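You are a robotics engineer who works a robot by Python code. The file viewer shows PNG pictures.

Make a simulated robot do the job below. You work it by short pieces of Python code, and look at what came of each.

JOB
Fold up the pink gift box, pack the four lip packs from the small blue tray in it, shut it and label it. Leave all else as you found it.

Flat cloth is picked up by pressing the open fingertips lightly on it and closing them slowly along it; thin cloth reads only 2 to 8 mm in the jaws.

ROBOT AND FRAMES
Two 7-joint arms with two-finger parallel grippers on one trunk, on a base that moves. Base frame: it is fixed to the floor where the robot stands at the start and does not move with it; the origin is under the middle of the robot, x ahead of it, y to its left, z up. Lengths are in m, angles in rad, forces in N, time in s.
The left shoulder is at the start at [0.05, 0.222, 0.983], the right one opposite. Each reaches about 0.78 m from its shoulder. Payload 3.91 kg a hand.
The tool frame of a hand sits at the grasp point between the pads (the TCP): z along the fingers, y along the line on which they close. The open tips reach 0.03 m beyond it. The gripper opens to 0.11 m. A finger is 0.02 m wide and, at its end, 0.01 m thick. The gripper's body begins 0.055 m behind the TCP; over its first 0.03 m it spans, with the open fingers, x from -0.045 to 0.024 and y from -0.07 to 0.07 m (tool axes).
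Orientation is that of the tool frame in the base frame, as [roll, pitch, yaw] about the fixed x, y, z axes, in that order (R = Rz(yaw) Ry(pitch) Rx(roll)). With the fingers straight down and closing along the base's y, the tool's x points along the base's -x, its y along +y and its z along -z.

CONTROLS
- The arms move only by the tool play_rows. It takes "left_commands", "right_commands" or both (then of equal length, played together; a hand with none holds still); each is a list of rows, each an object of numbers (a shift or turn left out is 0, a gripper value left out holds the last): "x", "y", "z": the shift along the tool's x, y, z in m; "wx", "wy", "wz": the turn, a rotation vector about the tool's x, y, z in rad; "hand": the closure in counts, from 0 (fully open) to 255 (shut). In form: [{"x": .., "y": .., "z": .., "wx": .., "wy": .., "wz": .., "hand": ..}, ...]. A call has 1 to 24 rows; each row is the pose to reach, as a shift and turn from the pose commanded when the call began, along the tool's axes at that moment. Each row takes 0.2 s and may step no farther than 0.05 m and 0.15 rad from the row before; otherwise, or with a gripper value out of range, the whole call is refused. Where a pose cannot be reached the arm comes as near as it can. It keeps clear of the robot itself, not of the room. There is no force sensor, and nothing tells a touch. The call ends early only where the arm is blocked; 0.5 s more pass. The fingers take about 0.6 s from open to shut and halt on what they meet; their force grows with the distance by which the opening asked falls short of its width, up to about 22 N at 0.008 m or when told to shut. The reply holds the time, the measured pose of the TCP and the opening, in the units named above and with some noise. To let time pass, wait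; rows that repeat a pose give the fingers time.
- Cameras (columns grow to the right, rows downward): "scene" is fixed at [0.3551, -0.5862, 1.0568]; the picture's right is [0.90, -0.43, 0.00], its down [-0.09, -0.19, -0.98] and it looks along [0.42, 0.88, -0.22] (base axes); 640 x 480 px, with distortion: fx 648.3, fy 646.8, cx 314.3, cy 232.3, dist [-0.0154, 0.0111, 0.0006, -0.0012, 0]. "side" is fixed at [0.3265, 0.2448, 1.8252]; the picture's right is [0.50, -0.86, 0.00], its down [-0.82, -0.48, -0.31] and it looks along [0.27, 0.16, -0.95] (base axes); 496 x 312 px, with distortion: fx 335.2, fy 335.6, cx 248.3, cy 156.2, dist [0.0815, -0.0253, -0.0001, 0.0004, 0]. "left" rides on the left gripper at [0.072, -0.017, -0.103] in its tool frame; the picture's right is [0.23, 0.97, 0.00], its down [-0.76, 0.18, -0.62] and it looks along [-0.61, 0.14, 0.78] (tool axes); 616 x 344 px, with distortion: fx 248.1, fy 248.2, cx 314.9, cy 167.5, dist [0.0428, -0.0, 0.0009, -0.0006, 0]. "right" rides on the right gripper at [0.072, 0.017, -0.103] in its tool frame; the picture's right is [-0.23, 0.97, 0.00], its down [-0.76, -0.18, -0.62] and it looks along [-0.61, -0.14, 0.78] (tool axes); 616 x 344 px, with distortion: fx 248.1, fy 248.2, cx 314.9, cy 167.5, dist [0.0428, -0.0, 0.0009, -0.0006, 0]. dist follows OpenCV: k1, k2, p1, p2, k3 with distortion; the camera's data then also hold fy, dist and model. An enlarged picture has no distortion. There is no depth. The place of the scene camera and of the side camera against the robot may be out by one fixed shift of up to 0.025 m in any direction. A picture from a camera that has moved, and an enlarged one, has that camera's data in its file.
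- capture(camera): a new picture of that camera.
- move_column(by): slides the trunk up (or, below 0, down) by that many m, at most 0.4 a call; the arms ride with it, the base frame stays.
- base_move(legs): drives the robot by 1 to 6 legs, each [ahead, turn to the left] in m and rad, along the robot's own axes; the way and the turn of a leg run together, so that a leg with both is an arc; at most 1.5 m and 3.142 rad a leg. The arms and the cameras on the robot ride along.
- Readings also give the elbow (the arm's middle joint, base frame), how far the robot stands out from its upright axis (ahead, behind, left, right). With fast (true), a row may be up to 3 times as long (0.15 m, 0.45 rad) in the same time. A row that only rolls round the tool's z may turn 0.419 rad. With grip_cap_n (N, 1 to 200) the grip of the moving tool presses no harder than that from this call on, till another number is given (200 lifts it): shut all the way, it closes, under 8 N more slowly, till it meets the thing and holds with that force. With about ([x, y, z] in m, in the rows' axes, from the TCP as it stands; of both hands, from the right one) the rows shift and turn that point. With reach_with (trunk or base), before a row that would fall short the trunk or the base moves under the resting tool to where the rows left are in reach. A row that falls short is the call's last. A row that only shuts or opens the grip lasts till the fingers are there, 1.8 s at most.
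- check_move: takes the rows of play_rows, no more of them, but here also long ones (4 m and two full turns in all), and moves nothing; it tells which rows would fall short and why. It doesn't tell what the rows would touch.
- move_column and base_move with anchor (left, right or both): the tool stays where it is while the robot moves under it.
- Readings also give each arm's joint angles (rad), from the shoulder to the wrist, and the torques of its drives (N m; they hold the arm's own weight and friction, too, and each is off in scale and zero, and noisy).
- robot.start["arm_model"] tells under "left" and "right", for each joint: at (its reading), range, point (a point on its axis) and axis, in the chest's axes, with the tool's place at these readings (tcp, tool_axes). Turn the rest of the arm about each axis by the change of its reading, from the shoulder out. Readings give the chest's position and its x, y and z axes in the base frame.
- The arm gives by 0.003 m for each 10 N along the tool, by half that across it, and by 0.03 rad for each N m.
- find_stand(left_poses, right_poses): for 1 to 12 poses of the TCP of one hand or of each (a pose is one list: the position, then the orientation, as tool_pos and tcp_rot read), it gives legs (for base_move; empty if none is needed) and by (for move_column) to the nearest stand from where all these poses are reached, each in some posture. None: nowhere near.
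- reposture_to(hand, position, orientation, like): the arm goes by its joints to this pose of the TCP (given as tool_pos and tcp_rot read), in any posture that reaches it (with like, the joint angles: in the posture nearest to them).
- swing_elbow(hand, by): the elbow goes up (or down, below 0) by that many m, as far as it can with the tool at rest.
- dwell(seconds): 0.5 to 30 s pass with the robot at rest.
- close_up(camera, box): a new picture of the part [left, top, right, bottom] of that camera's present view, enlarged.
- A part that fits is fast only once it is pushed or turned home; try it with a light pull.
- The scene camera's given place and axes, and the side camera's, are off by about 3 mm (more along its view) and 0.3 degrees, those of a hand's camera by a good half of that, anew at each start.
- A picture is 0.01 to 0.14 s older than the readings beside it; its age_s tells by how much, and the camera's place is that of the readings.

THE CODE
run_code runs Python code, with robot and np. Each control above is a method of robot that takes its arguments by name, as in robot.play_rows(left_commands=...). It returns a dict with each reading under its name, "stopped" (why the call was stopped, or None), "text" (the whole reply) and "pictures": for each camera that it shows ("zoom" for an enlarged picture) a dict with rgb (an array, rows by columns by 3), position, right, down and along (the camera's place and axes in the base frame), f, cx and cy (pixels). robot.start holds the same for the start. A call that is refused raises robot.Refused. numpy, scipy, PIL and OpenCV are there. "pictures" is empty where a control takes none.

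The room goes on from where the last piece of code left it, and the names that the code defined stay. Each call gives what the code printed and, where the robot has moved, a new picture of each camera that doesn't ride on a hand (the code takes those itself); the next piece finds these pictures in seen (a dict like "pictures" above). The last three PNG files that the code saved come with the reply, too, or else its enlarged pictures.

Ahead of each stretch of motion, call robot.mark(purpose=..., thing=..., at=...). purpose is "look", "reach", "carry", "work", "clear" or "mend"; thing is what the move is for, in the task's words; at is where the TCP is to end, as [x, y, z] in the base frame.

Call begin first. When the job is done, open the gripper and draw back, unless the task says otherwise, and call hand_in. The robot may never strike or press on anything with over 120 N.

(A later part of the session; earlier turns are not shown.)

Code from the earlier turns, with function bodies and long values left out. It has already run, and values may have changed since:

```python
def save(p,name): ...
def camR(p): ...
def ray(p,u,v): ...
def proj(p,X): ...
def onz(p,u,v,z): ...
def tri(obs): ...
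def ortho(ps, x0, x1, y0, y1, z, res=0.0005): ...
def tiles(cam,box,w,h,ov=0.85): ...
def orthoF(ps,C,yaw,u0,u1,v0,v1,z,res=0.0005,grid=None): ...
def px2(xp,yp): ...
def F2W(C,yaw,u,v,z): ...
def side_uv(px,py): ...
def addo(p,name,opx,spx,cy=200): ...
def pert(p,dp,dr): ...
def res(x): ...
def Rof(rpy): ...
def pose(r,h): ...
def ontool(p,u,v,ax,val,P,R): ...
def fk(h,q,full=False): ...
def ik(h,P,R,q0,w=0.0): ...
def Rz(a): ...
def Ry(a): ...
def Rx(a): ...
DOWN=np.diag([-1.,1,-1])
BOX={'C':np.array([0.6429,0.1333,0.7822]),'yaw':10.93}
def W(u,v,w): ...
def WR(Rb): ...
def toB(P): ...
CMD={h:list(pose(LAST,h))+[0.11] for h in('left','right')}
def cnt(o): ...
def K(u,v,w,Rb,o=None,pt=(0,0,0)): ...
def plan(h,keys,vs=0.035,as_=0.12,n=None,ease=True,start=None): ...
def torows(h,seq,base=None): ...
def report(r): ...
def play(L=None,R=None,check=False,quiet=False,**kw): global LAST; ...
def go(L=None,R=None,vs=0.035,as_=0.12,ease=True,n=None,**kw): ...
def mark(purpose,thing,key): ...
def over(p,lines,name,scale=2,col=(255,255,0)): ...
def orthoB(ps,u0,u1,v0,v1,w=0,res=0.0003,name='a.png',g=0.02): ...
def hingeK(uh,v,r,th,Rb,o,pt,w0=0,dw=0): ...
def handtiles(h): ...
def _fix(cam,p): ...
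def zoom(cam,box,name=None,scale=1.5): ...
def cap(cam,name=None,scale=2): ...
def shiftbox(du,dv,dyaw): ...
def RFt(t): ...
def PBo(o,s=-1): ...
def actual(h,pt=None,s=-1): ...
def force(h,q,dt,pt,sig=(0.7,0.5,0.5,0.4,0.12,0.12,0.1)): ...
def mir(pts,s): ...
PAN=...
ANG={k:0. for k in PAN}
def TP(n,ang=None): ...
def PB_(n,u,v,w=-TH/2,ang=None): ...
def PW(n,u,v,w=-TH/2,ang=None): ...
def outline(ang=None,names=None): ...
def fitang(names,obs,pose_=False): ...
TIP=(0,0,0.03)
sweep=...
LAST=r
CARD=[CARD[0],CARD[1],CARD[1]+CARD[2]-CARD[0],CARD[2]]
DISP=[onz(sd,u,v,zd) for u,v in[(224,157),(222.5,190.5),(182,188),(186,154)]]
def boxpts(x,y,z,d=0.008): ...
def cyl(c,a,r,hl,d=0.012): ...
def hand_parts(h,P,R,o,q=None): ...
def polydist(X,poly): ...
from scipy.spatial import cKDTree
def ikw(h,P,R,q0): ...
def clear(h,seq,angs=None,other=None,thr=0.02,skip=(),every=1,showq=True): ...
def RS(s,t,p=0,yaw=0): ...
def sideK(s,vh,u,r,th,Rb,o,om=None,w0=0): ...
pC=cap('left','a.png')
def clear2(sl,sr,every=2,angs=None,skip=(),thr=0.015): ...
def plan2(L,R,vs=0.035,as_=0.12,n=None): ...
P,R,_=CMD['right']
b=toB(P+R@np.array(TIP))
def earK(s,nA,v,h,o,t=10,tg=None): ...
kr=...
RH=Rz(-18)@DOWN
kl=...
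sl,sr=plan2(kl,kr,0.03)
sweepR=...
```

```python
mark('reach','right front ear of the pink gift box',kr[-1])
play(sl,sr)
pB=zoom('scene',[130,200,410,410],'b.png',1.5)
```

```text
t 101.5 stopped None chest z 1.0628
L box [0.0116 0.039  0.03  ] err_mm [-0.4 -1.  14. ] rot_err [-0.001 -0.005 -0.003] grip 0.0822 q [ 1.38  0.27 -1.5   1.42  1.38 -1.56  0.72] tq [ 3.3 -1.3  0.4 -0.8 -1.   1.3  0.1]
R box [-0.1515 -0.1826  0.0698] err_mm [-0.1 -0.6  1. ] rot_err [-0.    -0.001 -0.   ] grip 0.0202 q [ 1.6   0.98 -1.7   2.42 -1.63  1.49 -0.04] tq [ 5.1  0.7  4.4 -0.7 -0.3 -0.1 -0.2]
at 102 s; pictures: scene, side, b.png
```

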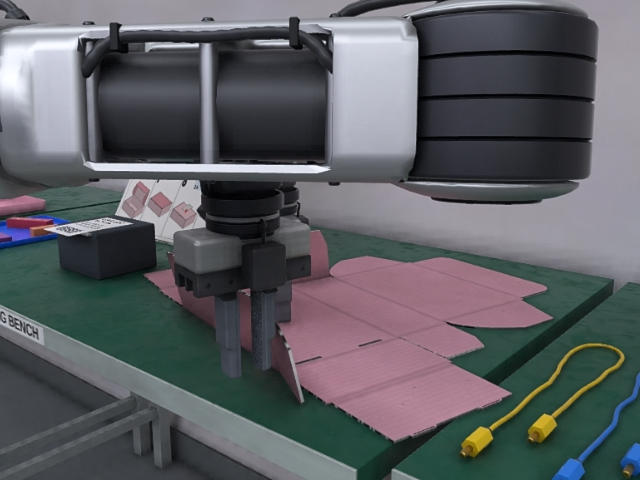

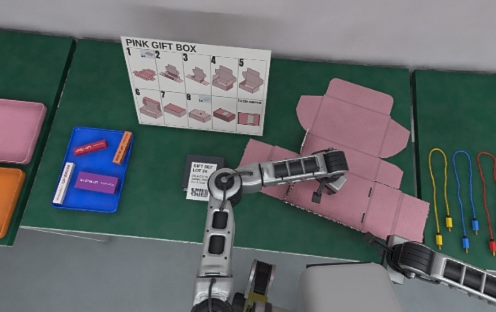

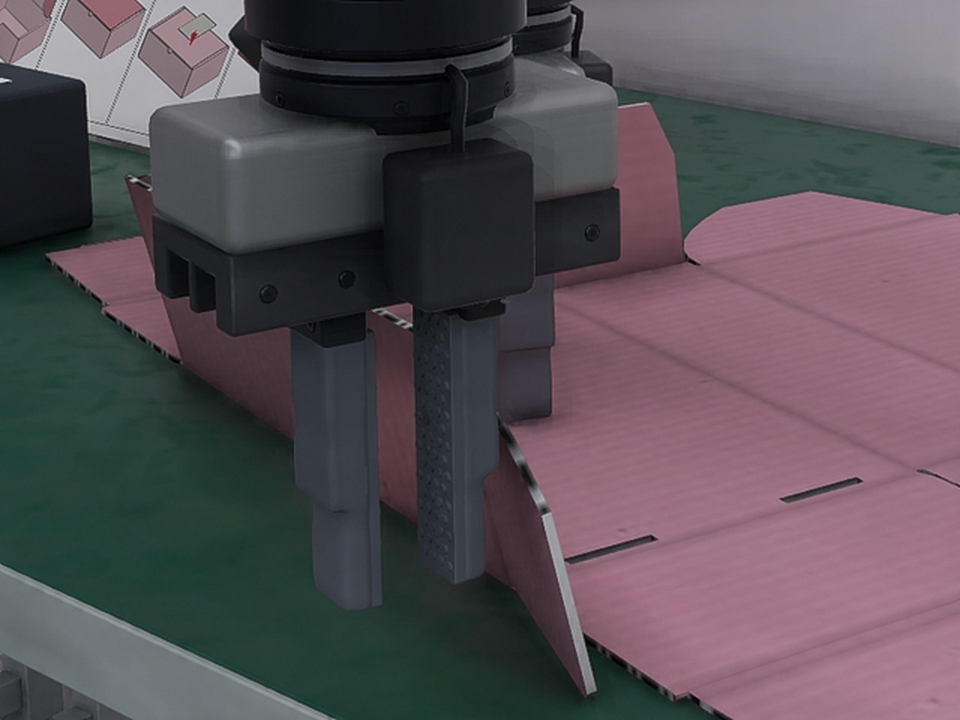

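```python
mark('work','right front ear of the pink gift box',sweepR[-1])
go(R=sweepR,vs=0.017)
pA=zoom('scene',[130,200,410,410],'b.png',1.5)
print(LAST['right_grip_width'])
LAST=robot.dwell(seconds=2)
ks=[earK(-1,0.03,0.08,0.045,0.04),earK(-1,0.05,0.11,0.055,0.065),earK(-1,0.05,0.145,0.075,0.07,10,6),earK(-1,0.07,0.17,0.125,0.07,10,3)]
mark('clear','right front ear of the pink gift box',ks[-1])
go(R=ks,vs=0.022)
pB=zoom('scene',[130,200,410,410],'a.png',1.5)
```

```text
t 105.0 stopped None chest z 1.0676
L box [0.0116 0.0389 0.03  ] err_mm [-0.4 -1.1 14. ] rot_err [-0.001 -0.005 -0.003] grip 0.0822 q [ 1.37  0.27 -1.5   1.41  1.37 -1.55  0.72] tq [ 3.3 -1.2  0.7 -0.8 -0.9  1.4  0.1]
R box [-0.0899 -0.0726  0.0683] err_mm [-0.7 -0.6 -0. ] rot_err [ 0.002 -0.002 -0.003] grip 0.0131 q [ 1.58  0.53 -1.69  2.13 -1.8   1.5   0.14] tq [ 7.2  1.6  5.3 -0.2 -0.3  0.  -0.2]
0.0131
t 109.8 stopped None chest z 1.0614
L box [0.0117 0.0389 0.03  ] err_mm [-0.3 -1.1 14. ] rot_err [-0.001 -0.005 -0.005] grip 0.0822 q [ 1.38  0.27 -1.49  1.42  1.38 -1.56  0.72] tq [ 3.6 -1.3  0.6 -0.8 -1.   1.2  0.2]
R box [-0.0703 -0.171   0.16  ] err_mm [ 0.5 -1.  -2. ] rot_err [-0.002 -0.005  0.002] grip 0.0699 q [ 1.78  0.87 -1.56  2.11 -1.42  1.64 -0.22] tq [ 6.7  0.1  5.  -2.1 -0.3 -0.1 -0.2]
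at 110 s; pictures: scene, side, b.png, a.png
```

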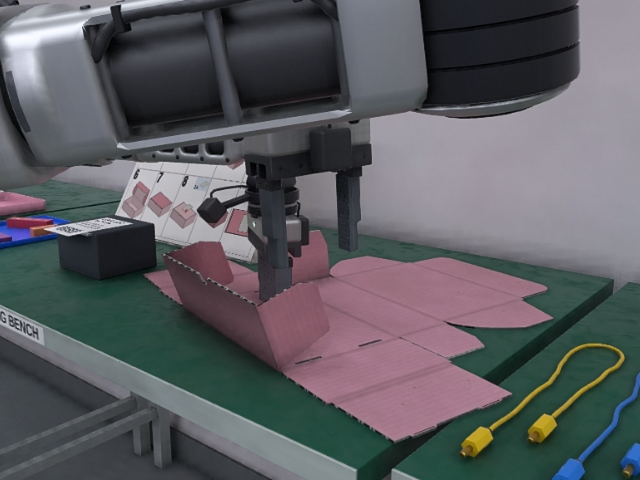

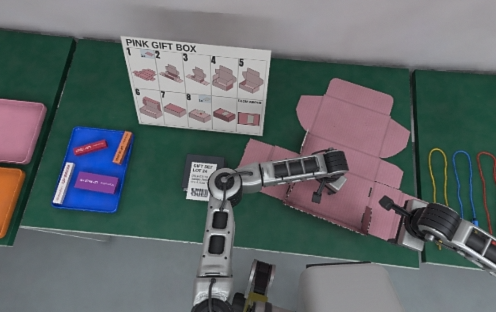

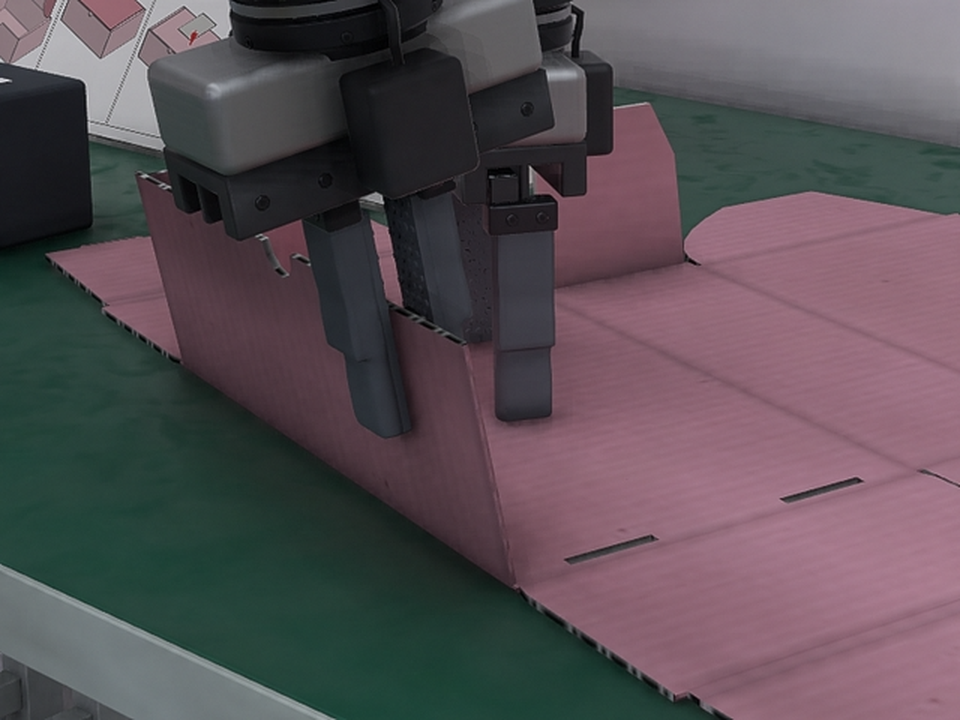

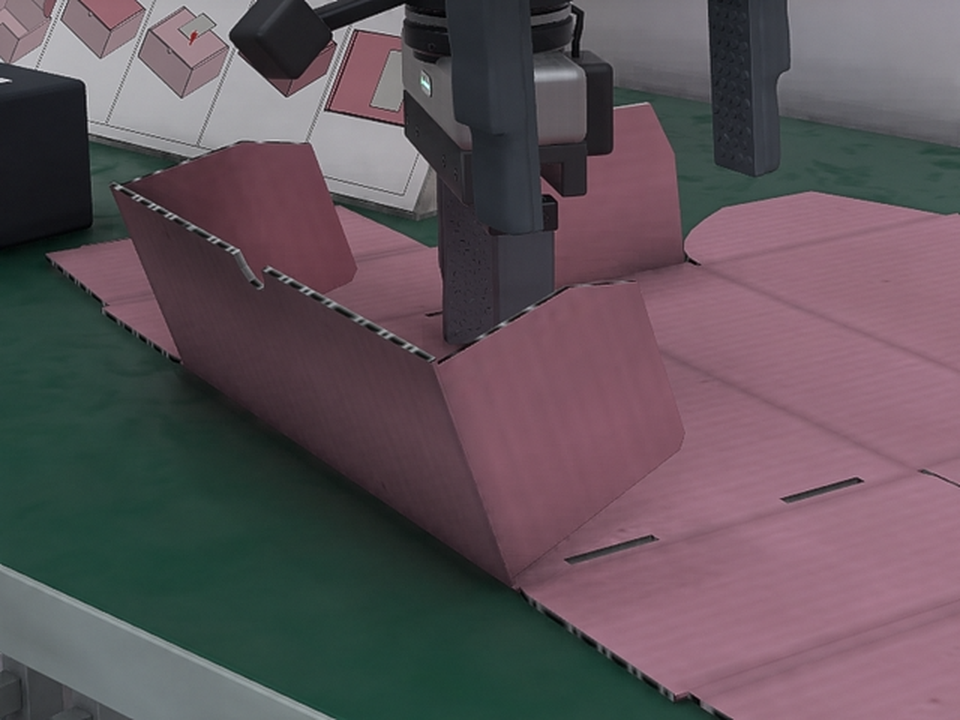

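```python
ANG['eFR']=95
fitang(['F','eFR','eFL'],[(pB,1.5,437,361,'F',-.1635,-.125),(pB,1.5,113,186,'F',-.1635,.125),(pB,1.5,635,282,'eFR',-.1465,-.202),(pB,1.5,683,441,'eFR',-.088,-.202),(pB,1.5,310,144,'eFL',-.1465,.202),(pB,1.5,356,272,'eFL',-.088,.202)])
ks=[K(0.03,-0.17,0.135,RS(-1,0,3,-50),0.10),K(0.10,-0.2085,0.03,RS(-1,1.8,0,-5),0.11,PBo(0.11,-1)),K(0.112,-0.208,0.006,RS(-1,1.8),0.11,PBo(0.11,-1)),K(0.112,-0.2075,-0.0045,RS(-1,1.8),0.11,PBo(0.11,-1))+(0.006,)]
clear('right',plan('right',ks,vs=0.03),every=3)
mark('reach','right back ear of the pink gift box',ks[-1])
go(R=ks,vs=0.03)
P,R,_=CMD['right']
play(R=[(P,R,0.08)],grip_cap_n=2.5); print(actual('right',s=-1))
zoom('scene',[420,300,500,360],'b.png',1.5)
```

```text
{'F': np.float64(71.6), 'eFR': np.float64(96.4), 'eFL': np.float64(101.3)} res [ 0.2 -3.7  0.2 -2.1  1.9 -2.2  0.7 -5.6  0.6  0.3 -0.1 -0.8]
0 [ 1.78  0.85 -1.56  2.05 -1.42  1.65 -0.35]  
3 [ 1.74  0.78 -1.58  1.87 -1.46  1.66 -0.74]  
6 [ 1.7   0.71 -1.6   1.69 -1.51  1.64 -1.16]  
9 [ 1.65  0.64 -1.61  1.51 -1.54  1.58 -1.61]  
12 [ 1.58  0.56 -1.61  1.32 -1.54  1.51 -2.06]  
15 [ 1.49  0.49 -1.63  1.17 -1.57  1.43 -2.36]  
17 [ 1.48  0.49 -1.64  1.17 -1.57  1.42 -2.36]  fingers-B 0, fingers-eBR 6
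t 113.6 stopped None chest z 1.063
L box [0.0117 0.0388 0.03  ] err_mm [-0.3 -1.2 14. ] rot_err [-0.001 -0.005 -0.005] grip 0.0822 q [ 1.38  0.27 -1.5   1.42  1.38 -1.56  0.72] tq [ 3.1 -1.5  0.5 -1.  -0.9  1.2  0.1]
R box [ 0.112  -0.1554  0.0294] err_mm [ 0.  -1.9  2.2] rot_err [-0.003 -0.004  0.001] grip 0.1099 q [ 1.48  0.49 -1.62  1.17 -1.59  1.43 -2.36] tq [10.   0.8  4.6 -0.4 -0.3 -0.4 -0.2]
t 118.8 stopped None chest z 1.0629
L box [0.0118 0.0388 0.03  ] err_mm [-0.2 -1.2 14. ] rot_err [-0.001 -0.005 -0.005] grip 0.0822 q [ 1.38  0.27 -1.5   1.42  1.38 -1.56  0.72] tq [ 3.3 -1.3  0.5 -0.8 -0.8  1.2  0.1]
R box [ 0.1125 -0.1557  0.029 ] err_mm [ 0.5 -2.2  1.8] rot_err [-0.006 -0.003  0.   ] grip 0.0971 q [ 1.48  0.49 -1.63  1.17 -1.59  1.43 -2.36] tq [10.1  0.7  4.8 -0.1 -0.2 -0.4 -0.2]
[ 0.1126 -0.2034 -0.0022]
at 119 s; pictures: scene, side, b.png
```

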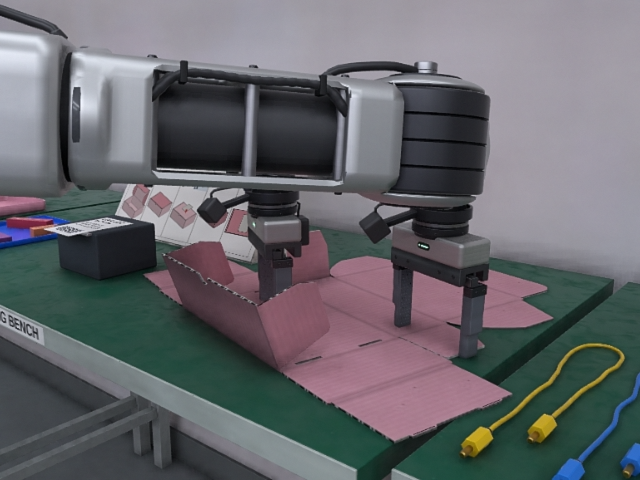

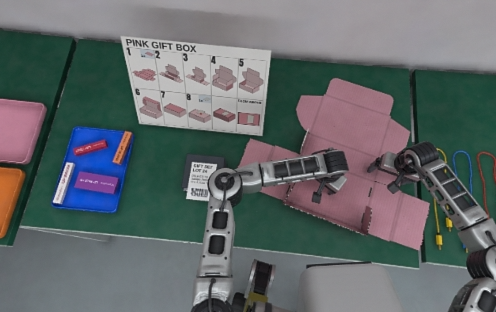

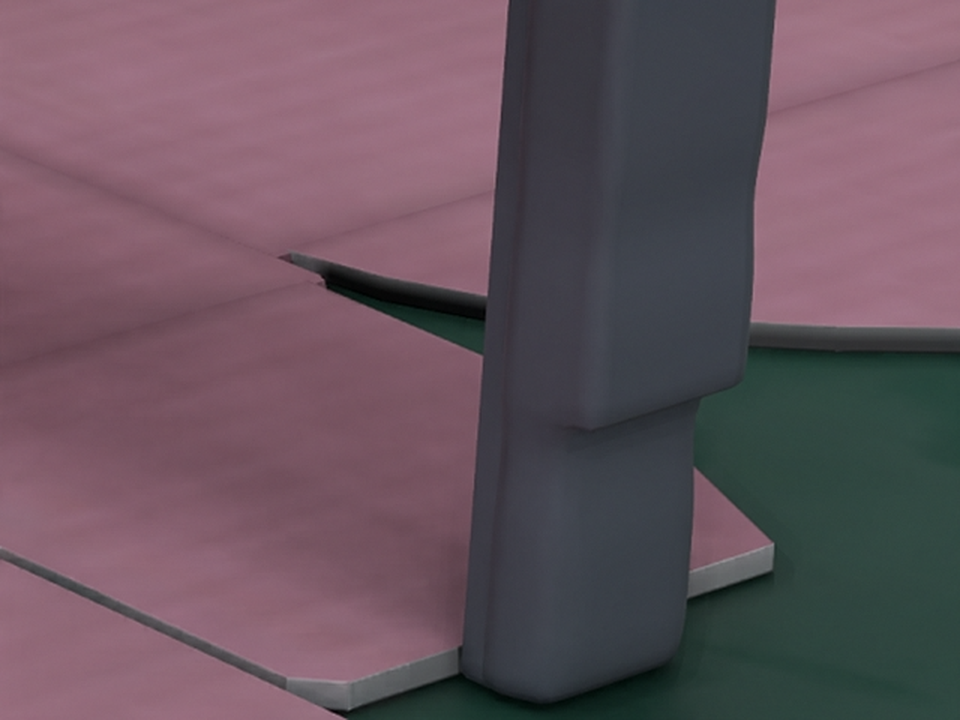

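```python
o=0.0971; P,R,_=CMD['right']; b=toB(P+R@np.array(PBo(o,-1))); print(b)
seq=[K(0.112,b[1]+0.077-np.sqrt(0.077**2-l*l)+x,-0.003+l,RS(-1,t),0.08,PBo(o,-1)) for l,t,x in[(0.001,3,0.0005),(0.0035,9,0.001),(0.006,16,0.0012),(0.009,23,0.0014),(0.012,28,0.0016),(0.014,30,0.0018)]]
mark('work','right back ear of the pink gift box',seq[-1])
play(R=seq); print(actual('right',s=-1))
zoom('scene',[420,295,500,355],'b.png',1.5)
```

```text
[ 0.112  -0.2011 -0.0043]
t 121.0 stopped None chest z 1.0629
L box [0.0118 0.0388 0.03  ] err_mm [-0.2 -1.2 14. ] rot_err [-0.001 -0.005 -0.003] grip 0.0822 q [ 1.38  0.27 -1.5   1.42  1.38 -1.56  0.72] tq [ 3.2 -1.7  0.5 -0.7 -0.8  1.3  0.1]
R box [ 0.1134 -0.1751  0.062 ] err_mm [ 1.4 -4.1  0.7] rot_err [-0.013 -0.002 -0.002] grip 0.0923 q [ 1.36  0.73 -1.39  1.23 -1.3   1.28 -2.62] tq [10.3 -2.4  7.2  1.2  0.7 -1.4 -0.3]
[ 0.1134 -0.2007  0.0133]
at 121 s; pictures: scene, side, b.png
```

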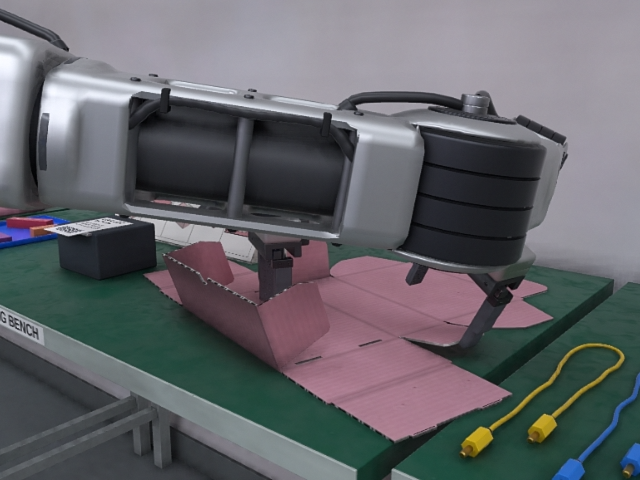

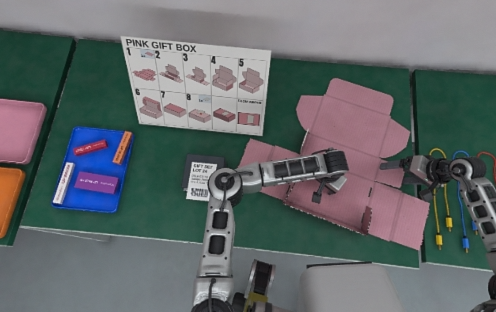

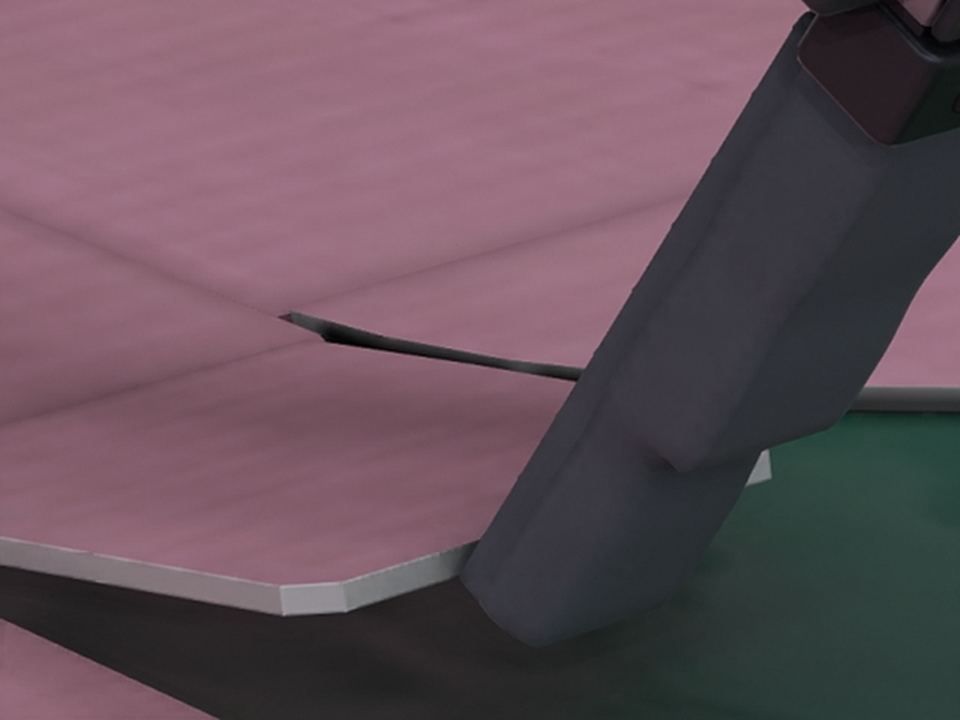

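```python
o=0.092
P,R,_=CMD['right']; b=toB(P+R@np.array(PBo(o,-1))); print(np.hypot(b[1]+0.125,b[2]),np.degrees(np.arctan2(b[2],-b[1]-0.125)))
seq=[sideK(-1,0.125,0.112,r,th,RS(-1,30),o) for th,r in[(14,0.0712),(20,0.0708),(27,0.0704),(35,0.070),(44,0.0698),(54,0.0697),(65,0.0697),(77,0.070),(89,0.070),(100,0.0705),(111,0.0705),(122,0.070),(133,0.069),(144,0.068),(154,0.067),(163,0.067),(168.5,0.067)]]
clear('right',seq,skip=('eBR',),every=4)
play(R=seq,grip_cap_n=200); print(actual('right',s=-1))
cap('right','a.png')
```

```text
0.07181817738969637 9.841182213294044
0 [ 1.36  0.72 -1.38  1.24 -1.29  1.28 -2.61]  
4 [ 1.42  0.69 -1.38  1.25 -1.29  1.32 -2.54]  
8 [ 1.47  0.58 -1.38  1.23 -1.3   1.32 -2.44]  
12 [ 1.45  0.46 -1.41  1.18 -1.34  1.26 -2.39]  
16 [ 1.39  0.41 -1.43  1.13 -1.37  1.19 -2.4 ]  
t 126.9 stopped None chest z 1.0645
L box [0.0119 0.0388 0.03  ] err_mm [-0.1 -1.2 14. ] rot_err [-0.001 -0.005 -0.003] grip 0.0822 q [ 1.37  0.27 -1.5   1.41  1.38 -1.56  0.72] tq [ 3.5 -1.2  0.5 -0.7 -0.9  1.2  0.1]
R box [ 0.1132 -0.038   0.0625] err_mm [ 1.2 -3.5  0.2] rot_err [-0.004 -0.002 -0.002] grip 0.0909 q [ 1.39  0.41 -1.43  1.13 -1.37  1.19 -2.41] tq [10.9  1.4  5.1  0.1 -0.1 -0.5 -0.2]
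[ 0.1132 -0.0625  0.0139]
at 127 s; pictures: scene, side, a.png
```

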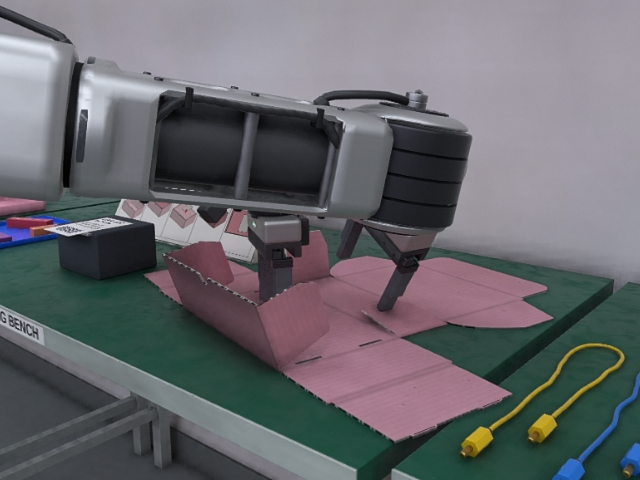

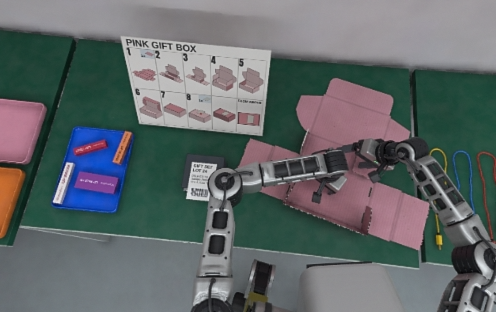

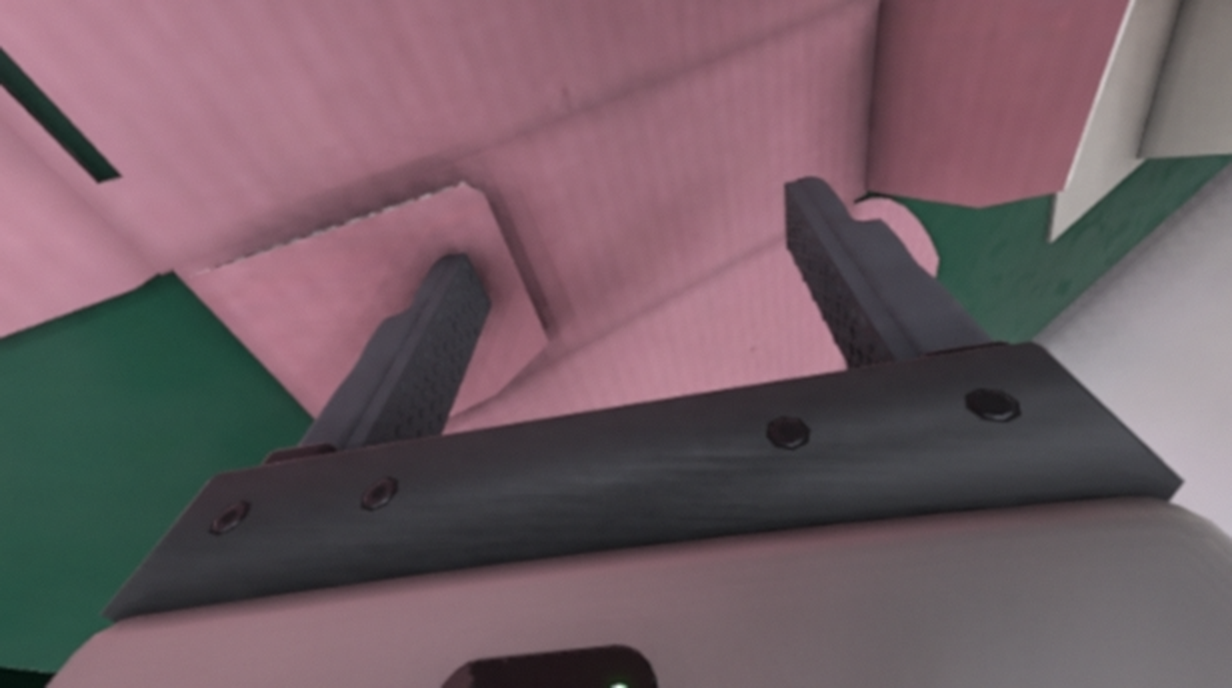

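```python
LAST=robot.dwell(seconds=2.5)
PP=(0,0,0.017)
def backK(th,lean,o,a=0.052,d=0.062,v=-0.123):
    t=np.radians(th); return K(0.0815+a*np.cos(t)-d*np.sin(t),v,-0.0014+a*np.sin(t)+d*np.cos(t),Ry(-lean)@DOWN,o,PP)
ks=[sideK(-1,0.125,0.114,r,th,RS(-1,t,p),o) for th,r,t,p,o in[(145,0.068,28,0,0.092),(120,0.068,22,-2,0.08),(97,0.066,13,-5,0.06)]]+[backK(0,-8,0.035)]
clear('right',ks,skip=('eBR',))
rs=[backK(th,ln,0.0) for th,ln in[(8,0),(16,8),(24,16),(32,24),(40,32),(47,38),(55,38),(63,36),(72,32),(81,28)]]
clear('right',[backK(th,ln,0.003) for th,ln in[(0,-8),(24,16),(47,38),(55,38),(63,36),(72,32),(81,28)]],angs=[{'B':a} for a in(0,24,47,55,63,72,81)],skip=('eBR',))
clear('left',[CMD['left']],angs={'B':82},skip=('base',),thr=0.04)
mark('reach','back wall of the pink gift box',ks[-1])
go(R=ks,vs=0.018)
pB=zoom('scene',[280,200,520,380],'a.png',1.5); pC=cap('right','b.png')
```

```text
0 [ 1.44  0.42 -1.43  1.14 -1.37  1.25 -2.38]  
1 [ 1.5   0.41 -1.46  1.1  -1.37  1.37 -2.38]  
2 [ 1.55  0.38 -1.51  1.01 -1.39  1.51 -2.4 ]  
3 [ 1.55  0.22 -1.62  0.7  -1.46  1.64 -2.55]  
0 [ 1.55  0.22 -1.61  0.7  -1.47  1.65 -2.55]  
1 [ 1.57  0.56 -1.6   1.52 -1.81  1.41 -2.05]  
2 [ 1.51  0.69 -1.64  1.97 -2.32  1.39 -1.67]  
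3 [ 1.5   0.7  -1.64  2.01 -2.33  1.41 -1.64]  
4 [ 1.5   0.7  -1.64  2.03 -2.3   1.43 -1.63]  
5 [ 1.5   0.7  -1.63  2.03 -2.22  1.44 -1.65]  
6 [ 1.49  0.7  -1.62  2.02 -2.15  1.45 -1.67]  
0 [ 1.35  0.27 -1.51  1.4   1.36 -1.54  0.72]  body-B 30, body-lid 32, body-eFL 32, body-eBL 28, cam-F 37, wrist-lid 37
t 131.7 stopped None chest z 1.0645
L box [0.0119 0.0387 0.03  ] err_mm [-0.1 -1.3 14. ] rot_err [-0.001 -0.005 -0.003] grip 0.0822 q [ 1.37  0.27 -1.5   1.42  1.38 -1.56  0.72] tq [ 2.8 -1.   0.6 -0.7 -0.8  1.3  0.1]
R box [ 0.1365 -0.1259  0.0792] err_mm [ 0.6 -2.9  1.8] rot_err [-0.001  0.003 -0.003] grip 0.0352 q [ 1.55  0.21 -1.61  0.69 -1.47  1.65 -2.56] tq [12.8  1.7  3.7 -1.  -0.2  0.1 -0.1]
at 132 s; pictures: scene, side, a.png, b.png
```

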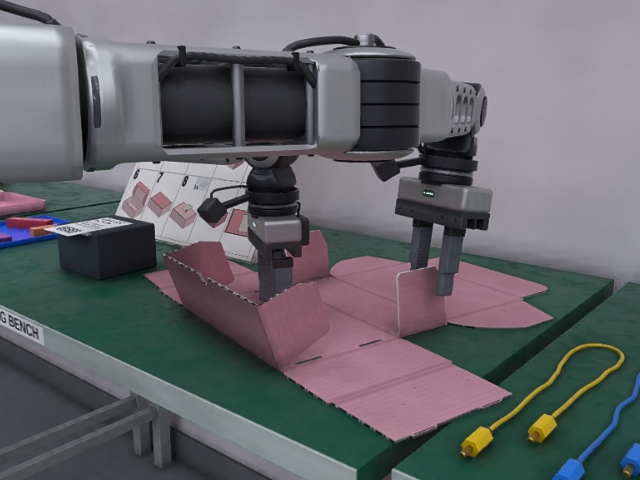

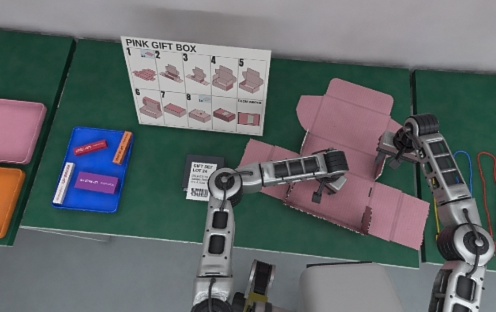

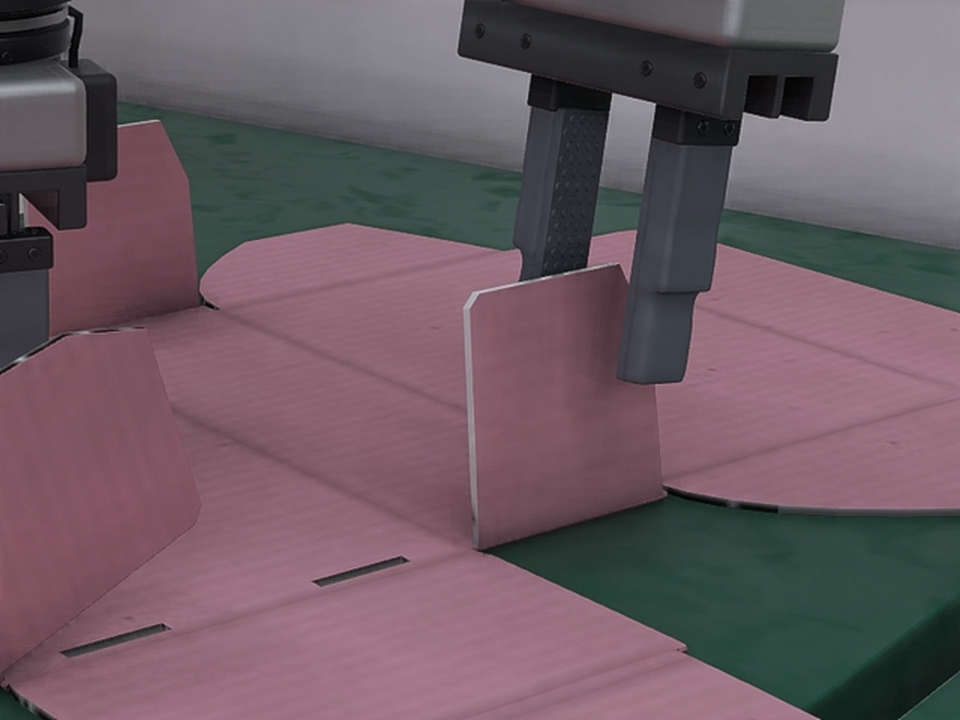

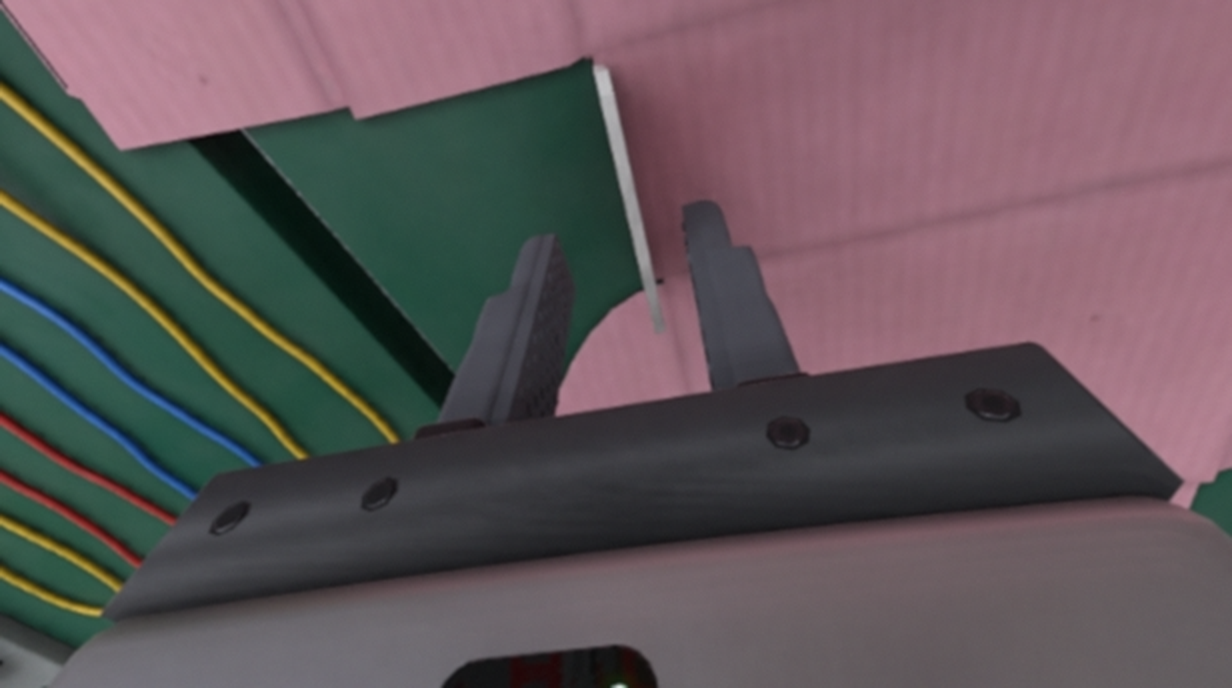

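```python
def resync(h,e): CMD[h][0]=CMD[h][0]+Rz(BOX['yaw'])@np.array(e)/1000
resync('right',(0.4,-2.0,0.6)); resync('left',(-0.4,-1.0,0.2))
P,R,_=CMD['left']
k0=backK(0,-8,0.0,v=-0.1245)
play([(P-[0,0,0.003],R,None),(P-[0,0,0.006],R,None),(P-[0,0,0.008],R,None),(P-[0,0,0.008],R,None)],[k0]*4,grip_cap_n=16)
rs=[backK(th,ln,0.0,v=-0.1245) for th,ln in[(4,-4),(10,2),(17,9),(24,16),(31,23),(38,30),(45,36),(52,38)]]
mark('work','back wall of the pink gift box',rs[-1])
play(R=rs)
pB=zoom('scene',[200,130,560,400],'a.png',1.5)
```

```text
t 133.0 stopped None chest z 1.0656
L box [0.0119 0.0388 0.0299] err_mm [ 0.3 -0.2 21.7] rot_err [-0.003 -0.008 -0.001] grip 0.0822 q [ 1.37  0.27 -1.5   1.41  1.37 -1.56  0.72] tq [-3.2 -0.9 -2.6 -1.7 -1.4  1.4  0.1]
R box [ 0.1353 -0.1262  0.0784] err_mm [-0.5 -1.7  1. ] rot_err [ 0.001 -0.007 -0.001] grip 0.0025 q [ 1.55  0.23 -1.61  0.72 -1.47  1.64 -2.54] tq [12.2  0.6  4.2 -0.6  0.1 -0.2 -0.2]
t 135.0 stopped None chest z 1.0643
L box [0.012  0.0387 0.0299] err_mm [ 0.4 -0.3 21.7] rot_err [-0.001 -0.006 -0.003] grip 0.0822 q [ 1.37  0.27 -1.5   1.42  1.38 -1.56  0.72] tq [-3.3 -0.3 -2.5 -1.9 -1.6  1.7  0. ]
R box [ 0.0568 -0.1252  0.0906] err_mm [ 2.6 -0.7 -0.5] rot_err [-0.001 -0.021 -0.006] grip 0.0027 q [ 1.65  0.68 -1.82  2.   -2.29  1.32 -1.56] tq [ 8.6 -1.3  7.2  2.7  0.  -0.9 -0.1]
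at 135 s; pictures: scene, side, a.png
```

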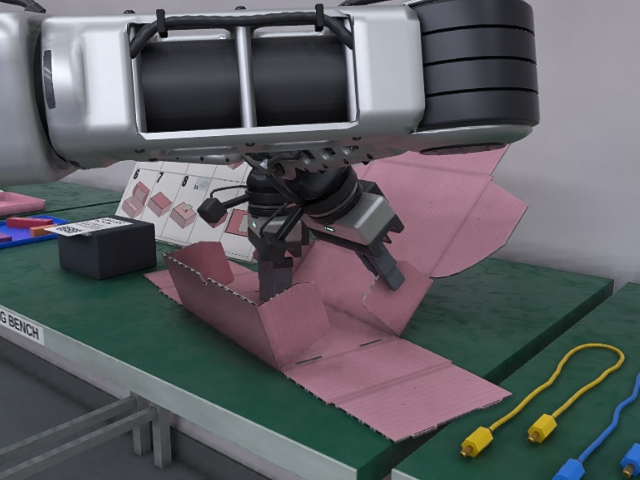

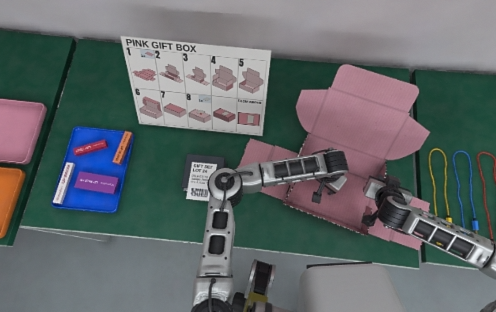

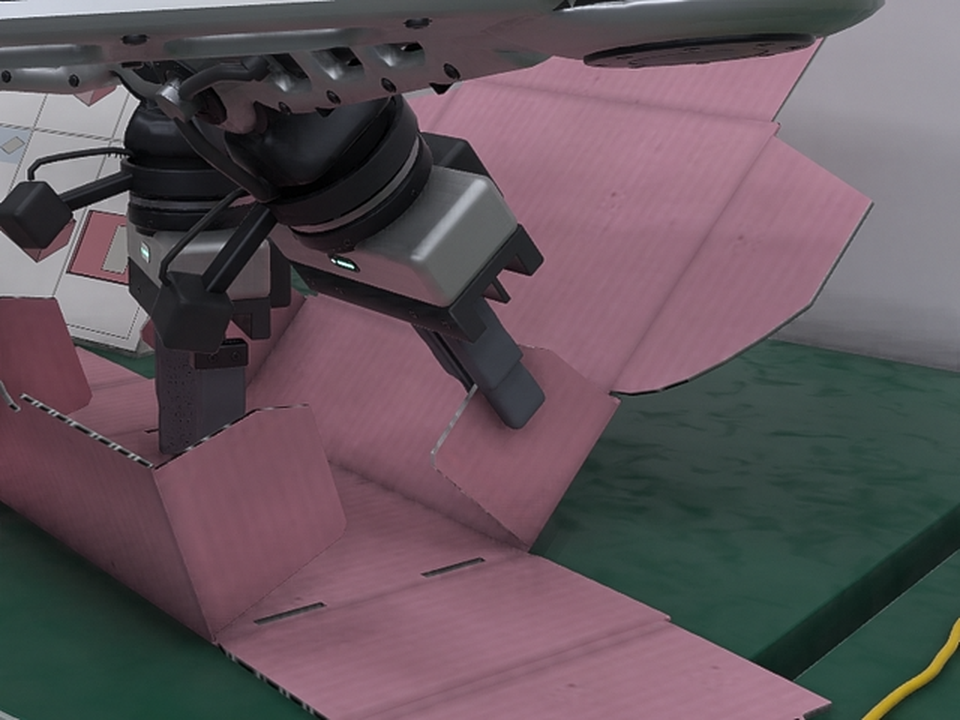

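```python
rs=[backK(th,ln,0.0,v=-0.1245) for th,ln in[(57,38),(63,38),(69,37),(75,36),(80,34.5),(83,34)]]
mark('work','back wall of the pink gift box',rs[-1])
play(R=rs)
pB=zoom('scene',[160,130,520,400],'a.png',1.5); pT=zoom('side',[220,65,440,275],'b.png',2.5); pC=cap('left','c.png')
```

```text
t 136.6 stopped None chest z 1.0632
L box [0.0119 0.0387 0.0299] err_mm [ 0.3 -0.3 21.7] rot_err [-0.003 -0.01  -0.006] grip 0.0822 q [ 1.37  0.27 -1.5   1.41  1.38 -1.56  0.72] tq [-3.3 -0.7 -2.5 -1.8 -1.4  1.5  0.1]
R box [ 0.0193 -0.1249  0.0748] err_mm [ 2.5 -0.4  2.9] rot_err [ 0.    -0.028 -0.002] grip 0.0028 q [ 1.62  0.7  -1.82  2.1  -2.27  1.36 -1.5 ] tq [ 5.5  0.   4.3  1.4  0.5 -0.7 -0.3]
at 137 s; pictures: scene, side, a.png, b.png, c.png
```

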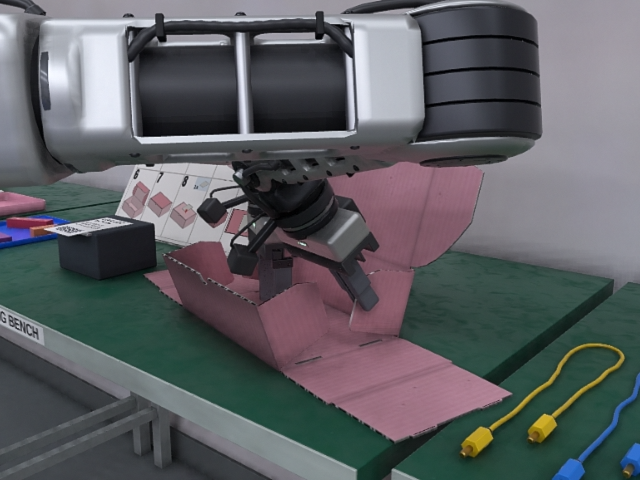

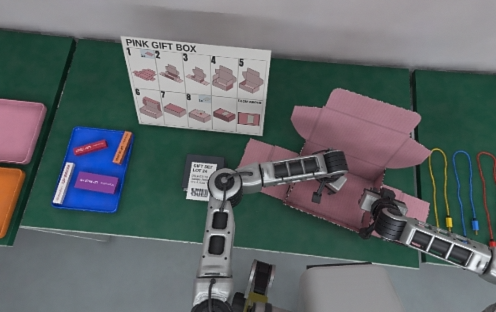

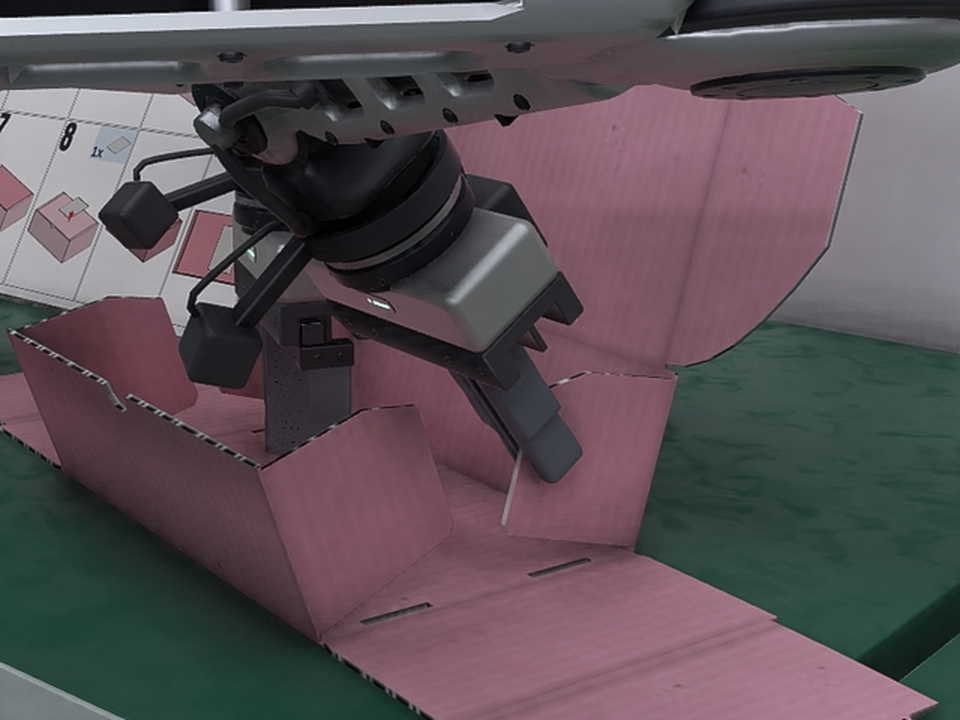

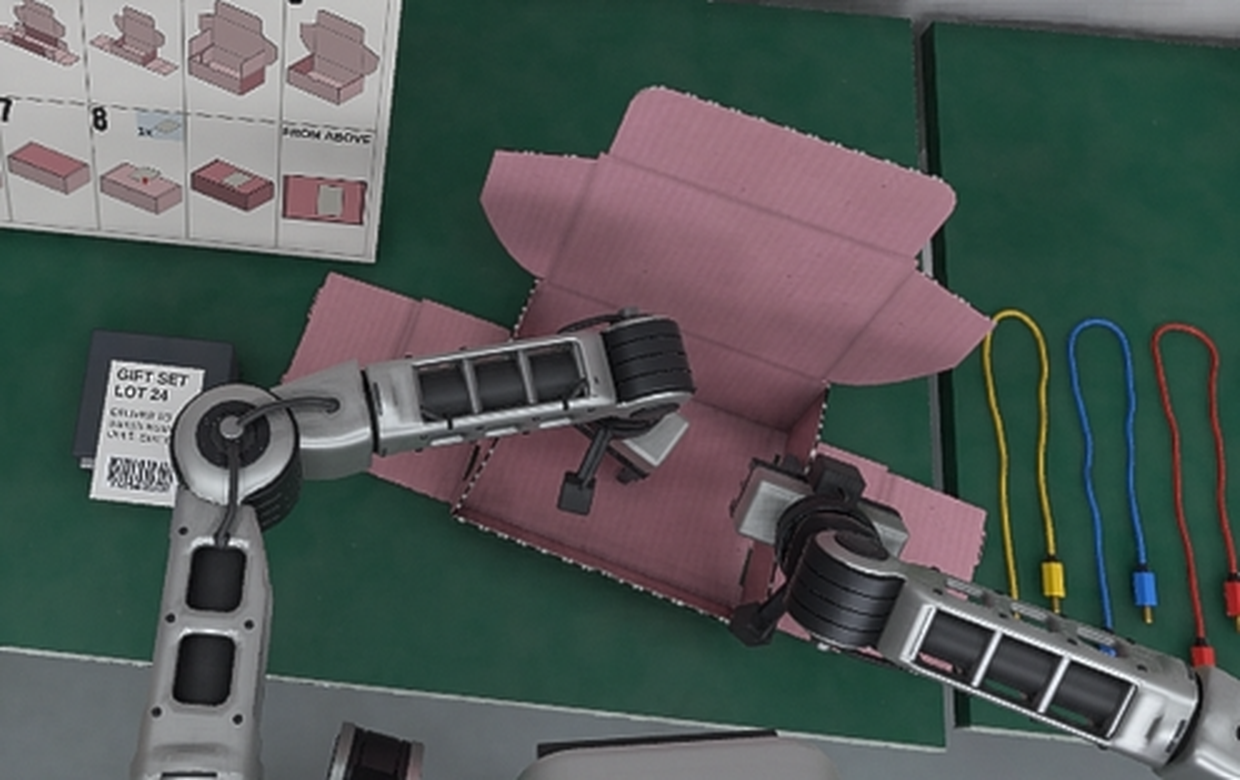

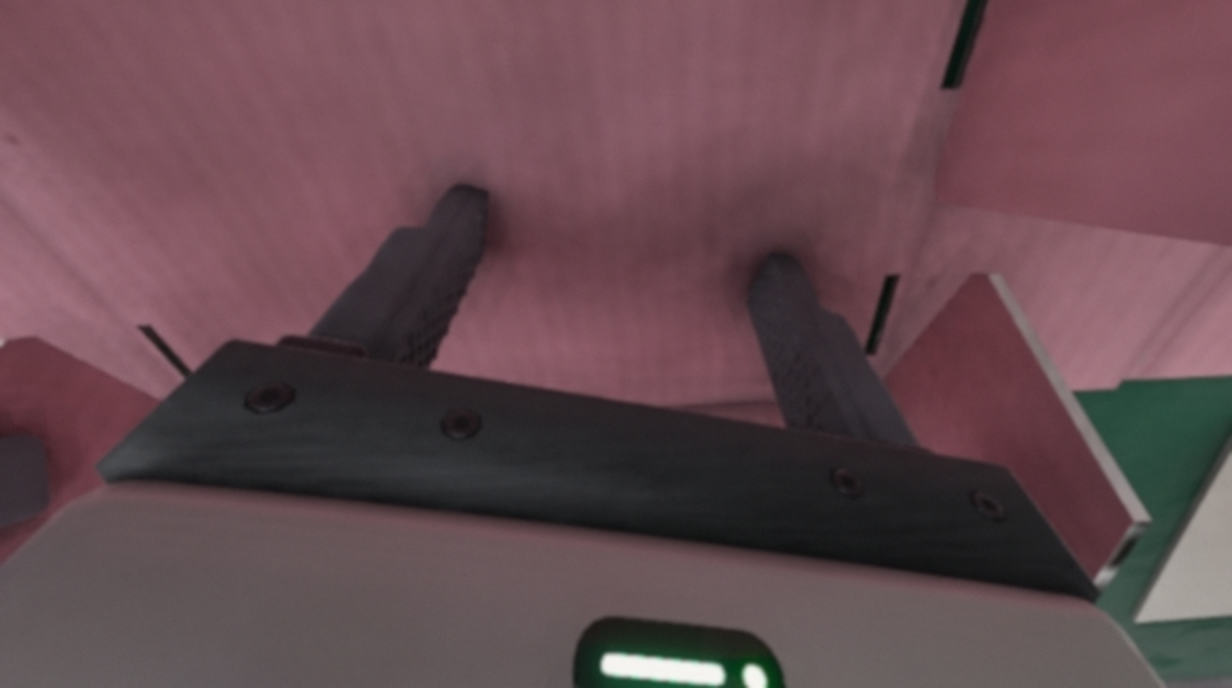

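```python
ANG.update(B=78,eBR=90)
fitang(['B','lid','tuck','eBL'],[(pB,1.5,677,375,'B',.164,-.125),(pB,1.5,504,524,'eBR',.088,-.202),(pB,1.5,861,113,'dR',.291,-.191),(pB,1.5,829,248,'dR',.234,-.191),(pT,2.5,992,320,'dR',.291,-.191),(pT,2.5,496,151,'dL',.291,.191),(pT,2.5,672,87,'tuck',.4005,.092),(pT,2.5,930,176,'tuck',.4005,-.092),(pC,2,1143,522,'eBL',.1465,.202),(pC,2,995,275,'eBL',.088,.202)])
EDGE=(0.024,0,-0.055)
RL=Ry(-40)@DOWN
P,R,_=CMD['left']; b=toB(P+R@np.array(TIP))
kl=[K(b[0],b[1],0.012,RH,None,TIP),K(0.005,0.055,0.085,Ry(-10)@Rz(-12)@DOWN,0.075,TIP),K(-0.012,0.105,0.118,Ry(-24)@Rz(-4)@DOWN,0.062,TIP),K(-0.024,0.122,0.085,Ry(-35)@DOWN,0.06,TIP),K(-0.097,0.122,0.090,RL,0.06,EDGE)]
sl=plan('left',kl,vs=0.03); clear('left',sl,every=2,thr=0.012)
kl2=[K(-0.083,0.123,0.0805,RL,0.06,EDGE),K(-0.068,0.124,0.078,RL,0.055,EDGE),K(-0.054,0.125,0.0765,RL,0.045,EDGE)]
clear('left',kl2,angs=[dict(F=74,B=82),dict(F=82,B=86),dict(F=90,B=89)],thr=0.012)
print(toB(kl2[-1][0]+kl2[-1][1]@np.array(TIP)))
```

```text
{'B': np.float64(72.7), 'lid': np.float64(0.2), 'tuck': np.float64(3.0), 'eBL': np.float64(88.3)} res [-1.5 -1.1 -0.2 -1.5  0.2 -0.3 -1.6 -1.3  1.4 -1.1 -0.6 -1.8 -1.8 -0.1  2.7 -0.1  0.8  1.7 -1.3 -2.7]
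0 [ 1.37  0.26 -1.5   1.4   1.38 -1.56  0.72]  fingers-base 1
2 [ 1.45  0.31 -1.45  1.5   1.4  -1.62  0.8 ]  
4 [ 1.51  0.43 -1.41  1.74  1.34 -1.63  1.  ]  
6 [ 1.51  0.64 -1.38  2.04  1.19 -1.61  1.19]  
8 [ 1.39  0.76 -1.46  2.25  0.86 -1.52  1.37]  
10 [ 1.28  0.77 -1.56  2.26  0.61 -1.45  1.44]  
0 [ 1.16  0.75 -1.44  2.2   0.56 -1.45  1.35]  body-eFL 2
1 [ 1.17  0.74 -1.44  2.15  0.57 -1.42  1.32]  body-eFL 0
2 [ 1.17  0.72 -1.44  2.09  0.58 -1.39  1.3 ]  body-eFL 2
[0.019  0.125  0.0268]
at 137 s; pictures: none, as the robot has not moved
```

```python
ks=[K(0.0205,-0.1245,0.0525,Ry(-35)@DOWN,0.0,PP),K(0.0145,-0.1245,0.0462,Ry(-36)@DOWN,0.0,PP)]
go(R=ks,vs=0.006,grip_cap_n=200)
pB=zoom('scene',[160,130,520,400],'a.png',1.5); pT=zoom('side',[220,65,440,275],'b.png',2.5)
print(actual('right',PP))
```

```text
t 137.7 stopped None chest z 1.0632
L box [0.0119 0.0387 0.0299] err_mm [ 0.3 -0.3 21.7] rot_err [-0.003 -0.01  -0.006] grip 0.0822 q [ 1.37  0.27 -1.5   1.41  1.38 -1.56  0.72] tq [-3.1 -0.5 -2.5 -1.7 -1.4  1.4  0.1]
R box [ 0.0075 -0.1257  0.0643] err_mm [ 3.  -1.2  4.3] rot_err [-0.001 -0.029 -0.005] grip 0.0024 q [ 1.6   0.7  -1.85  2.15 -2.37  1.39 -1.43] tq [ 4.  -0.2  3.4  2.6  0.6 -0.9 -0.1]
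[ 0.0179 -0.1258  0.0508]
at 138 s; pictures: scene, side, a.png, b.png
```

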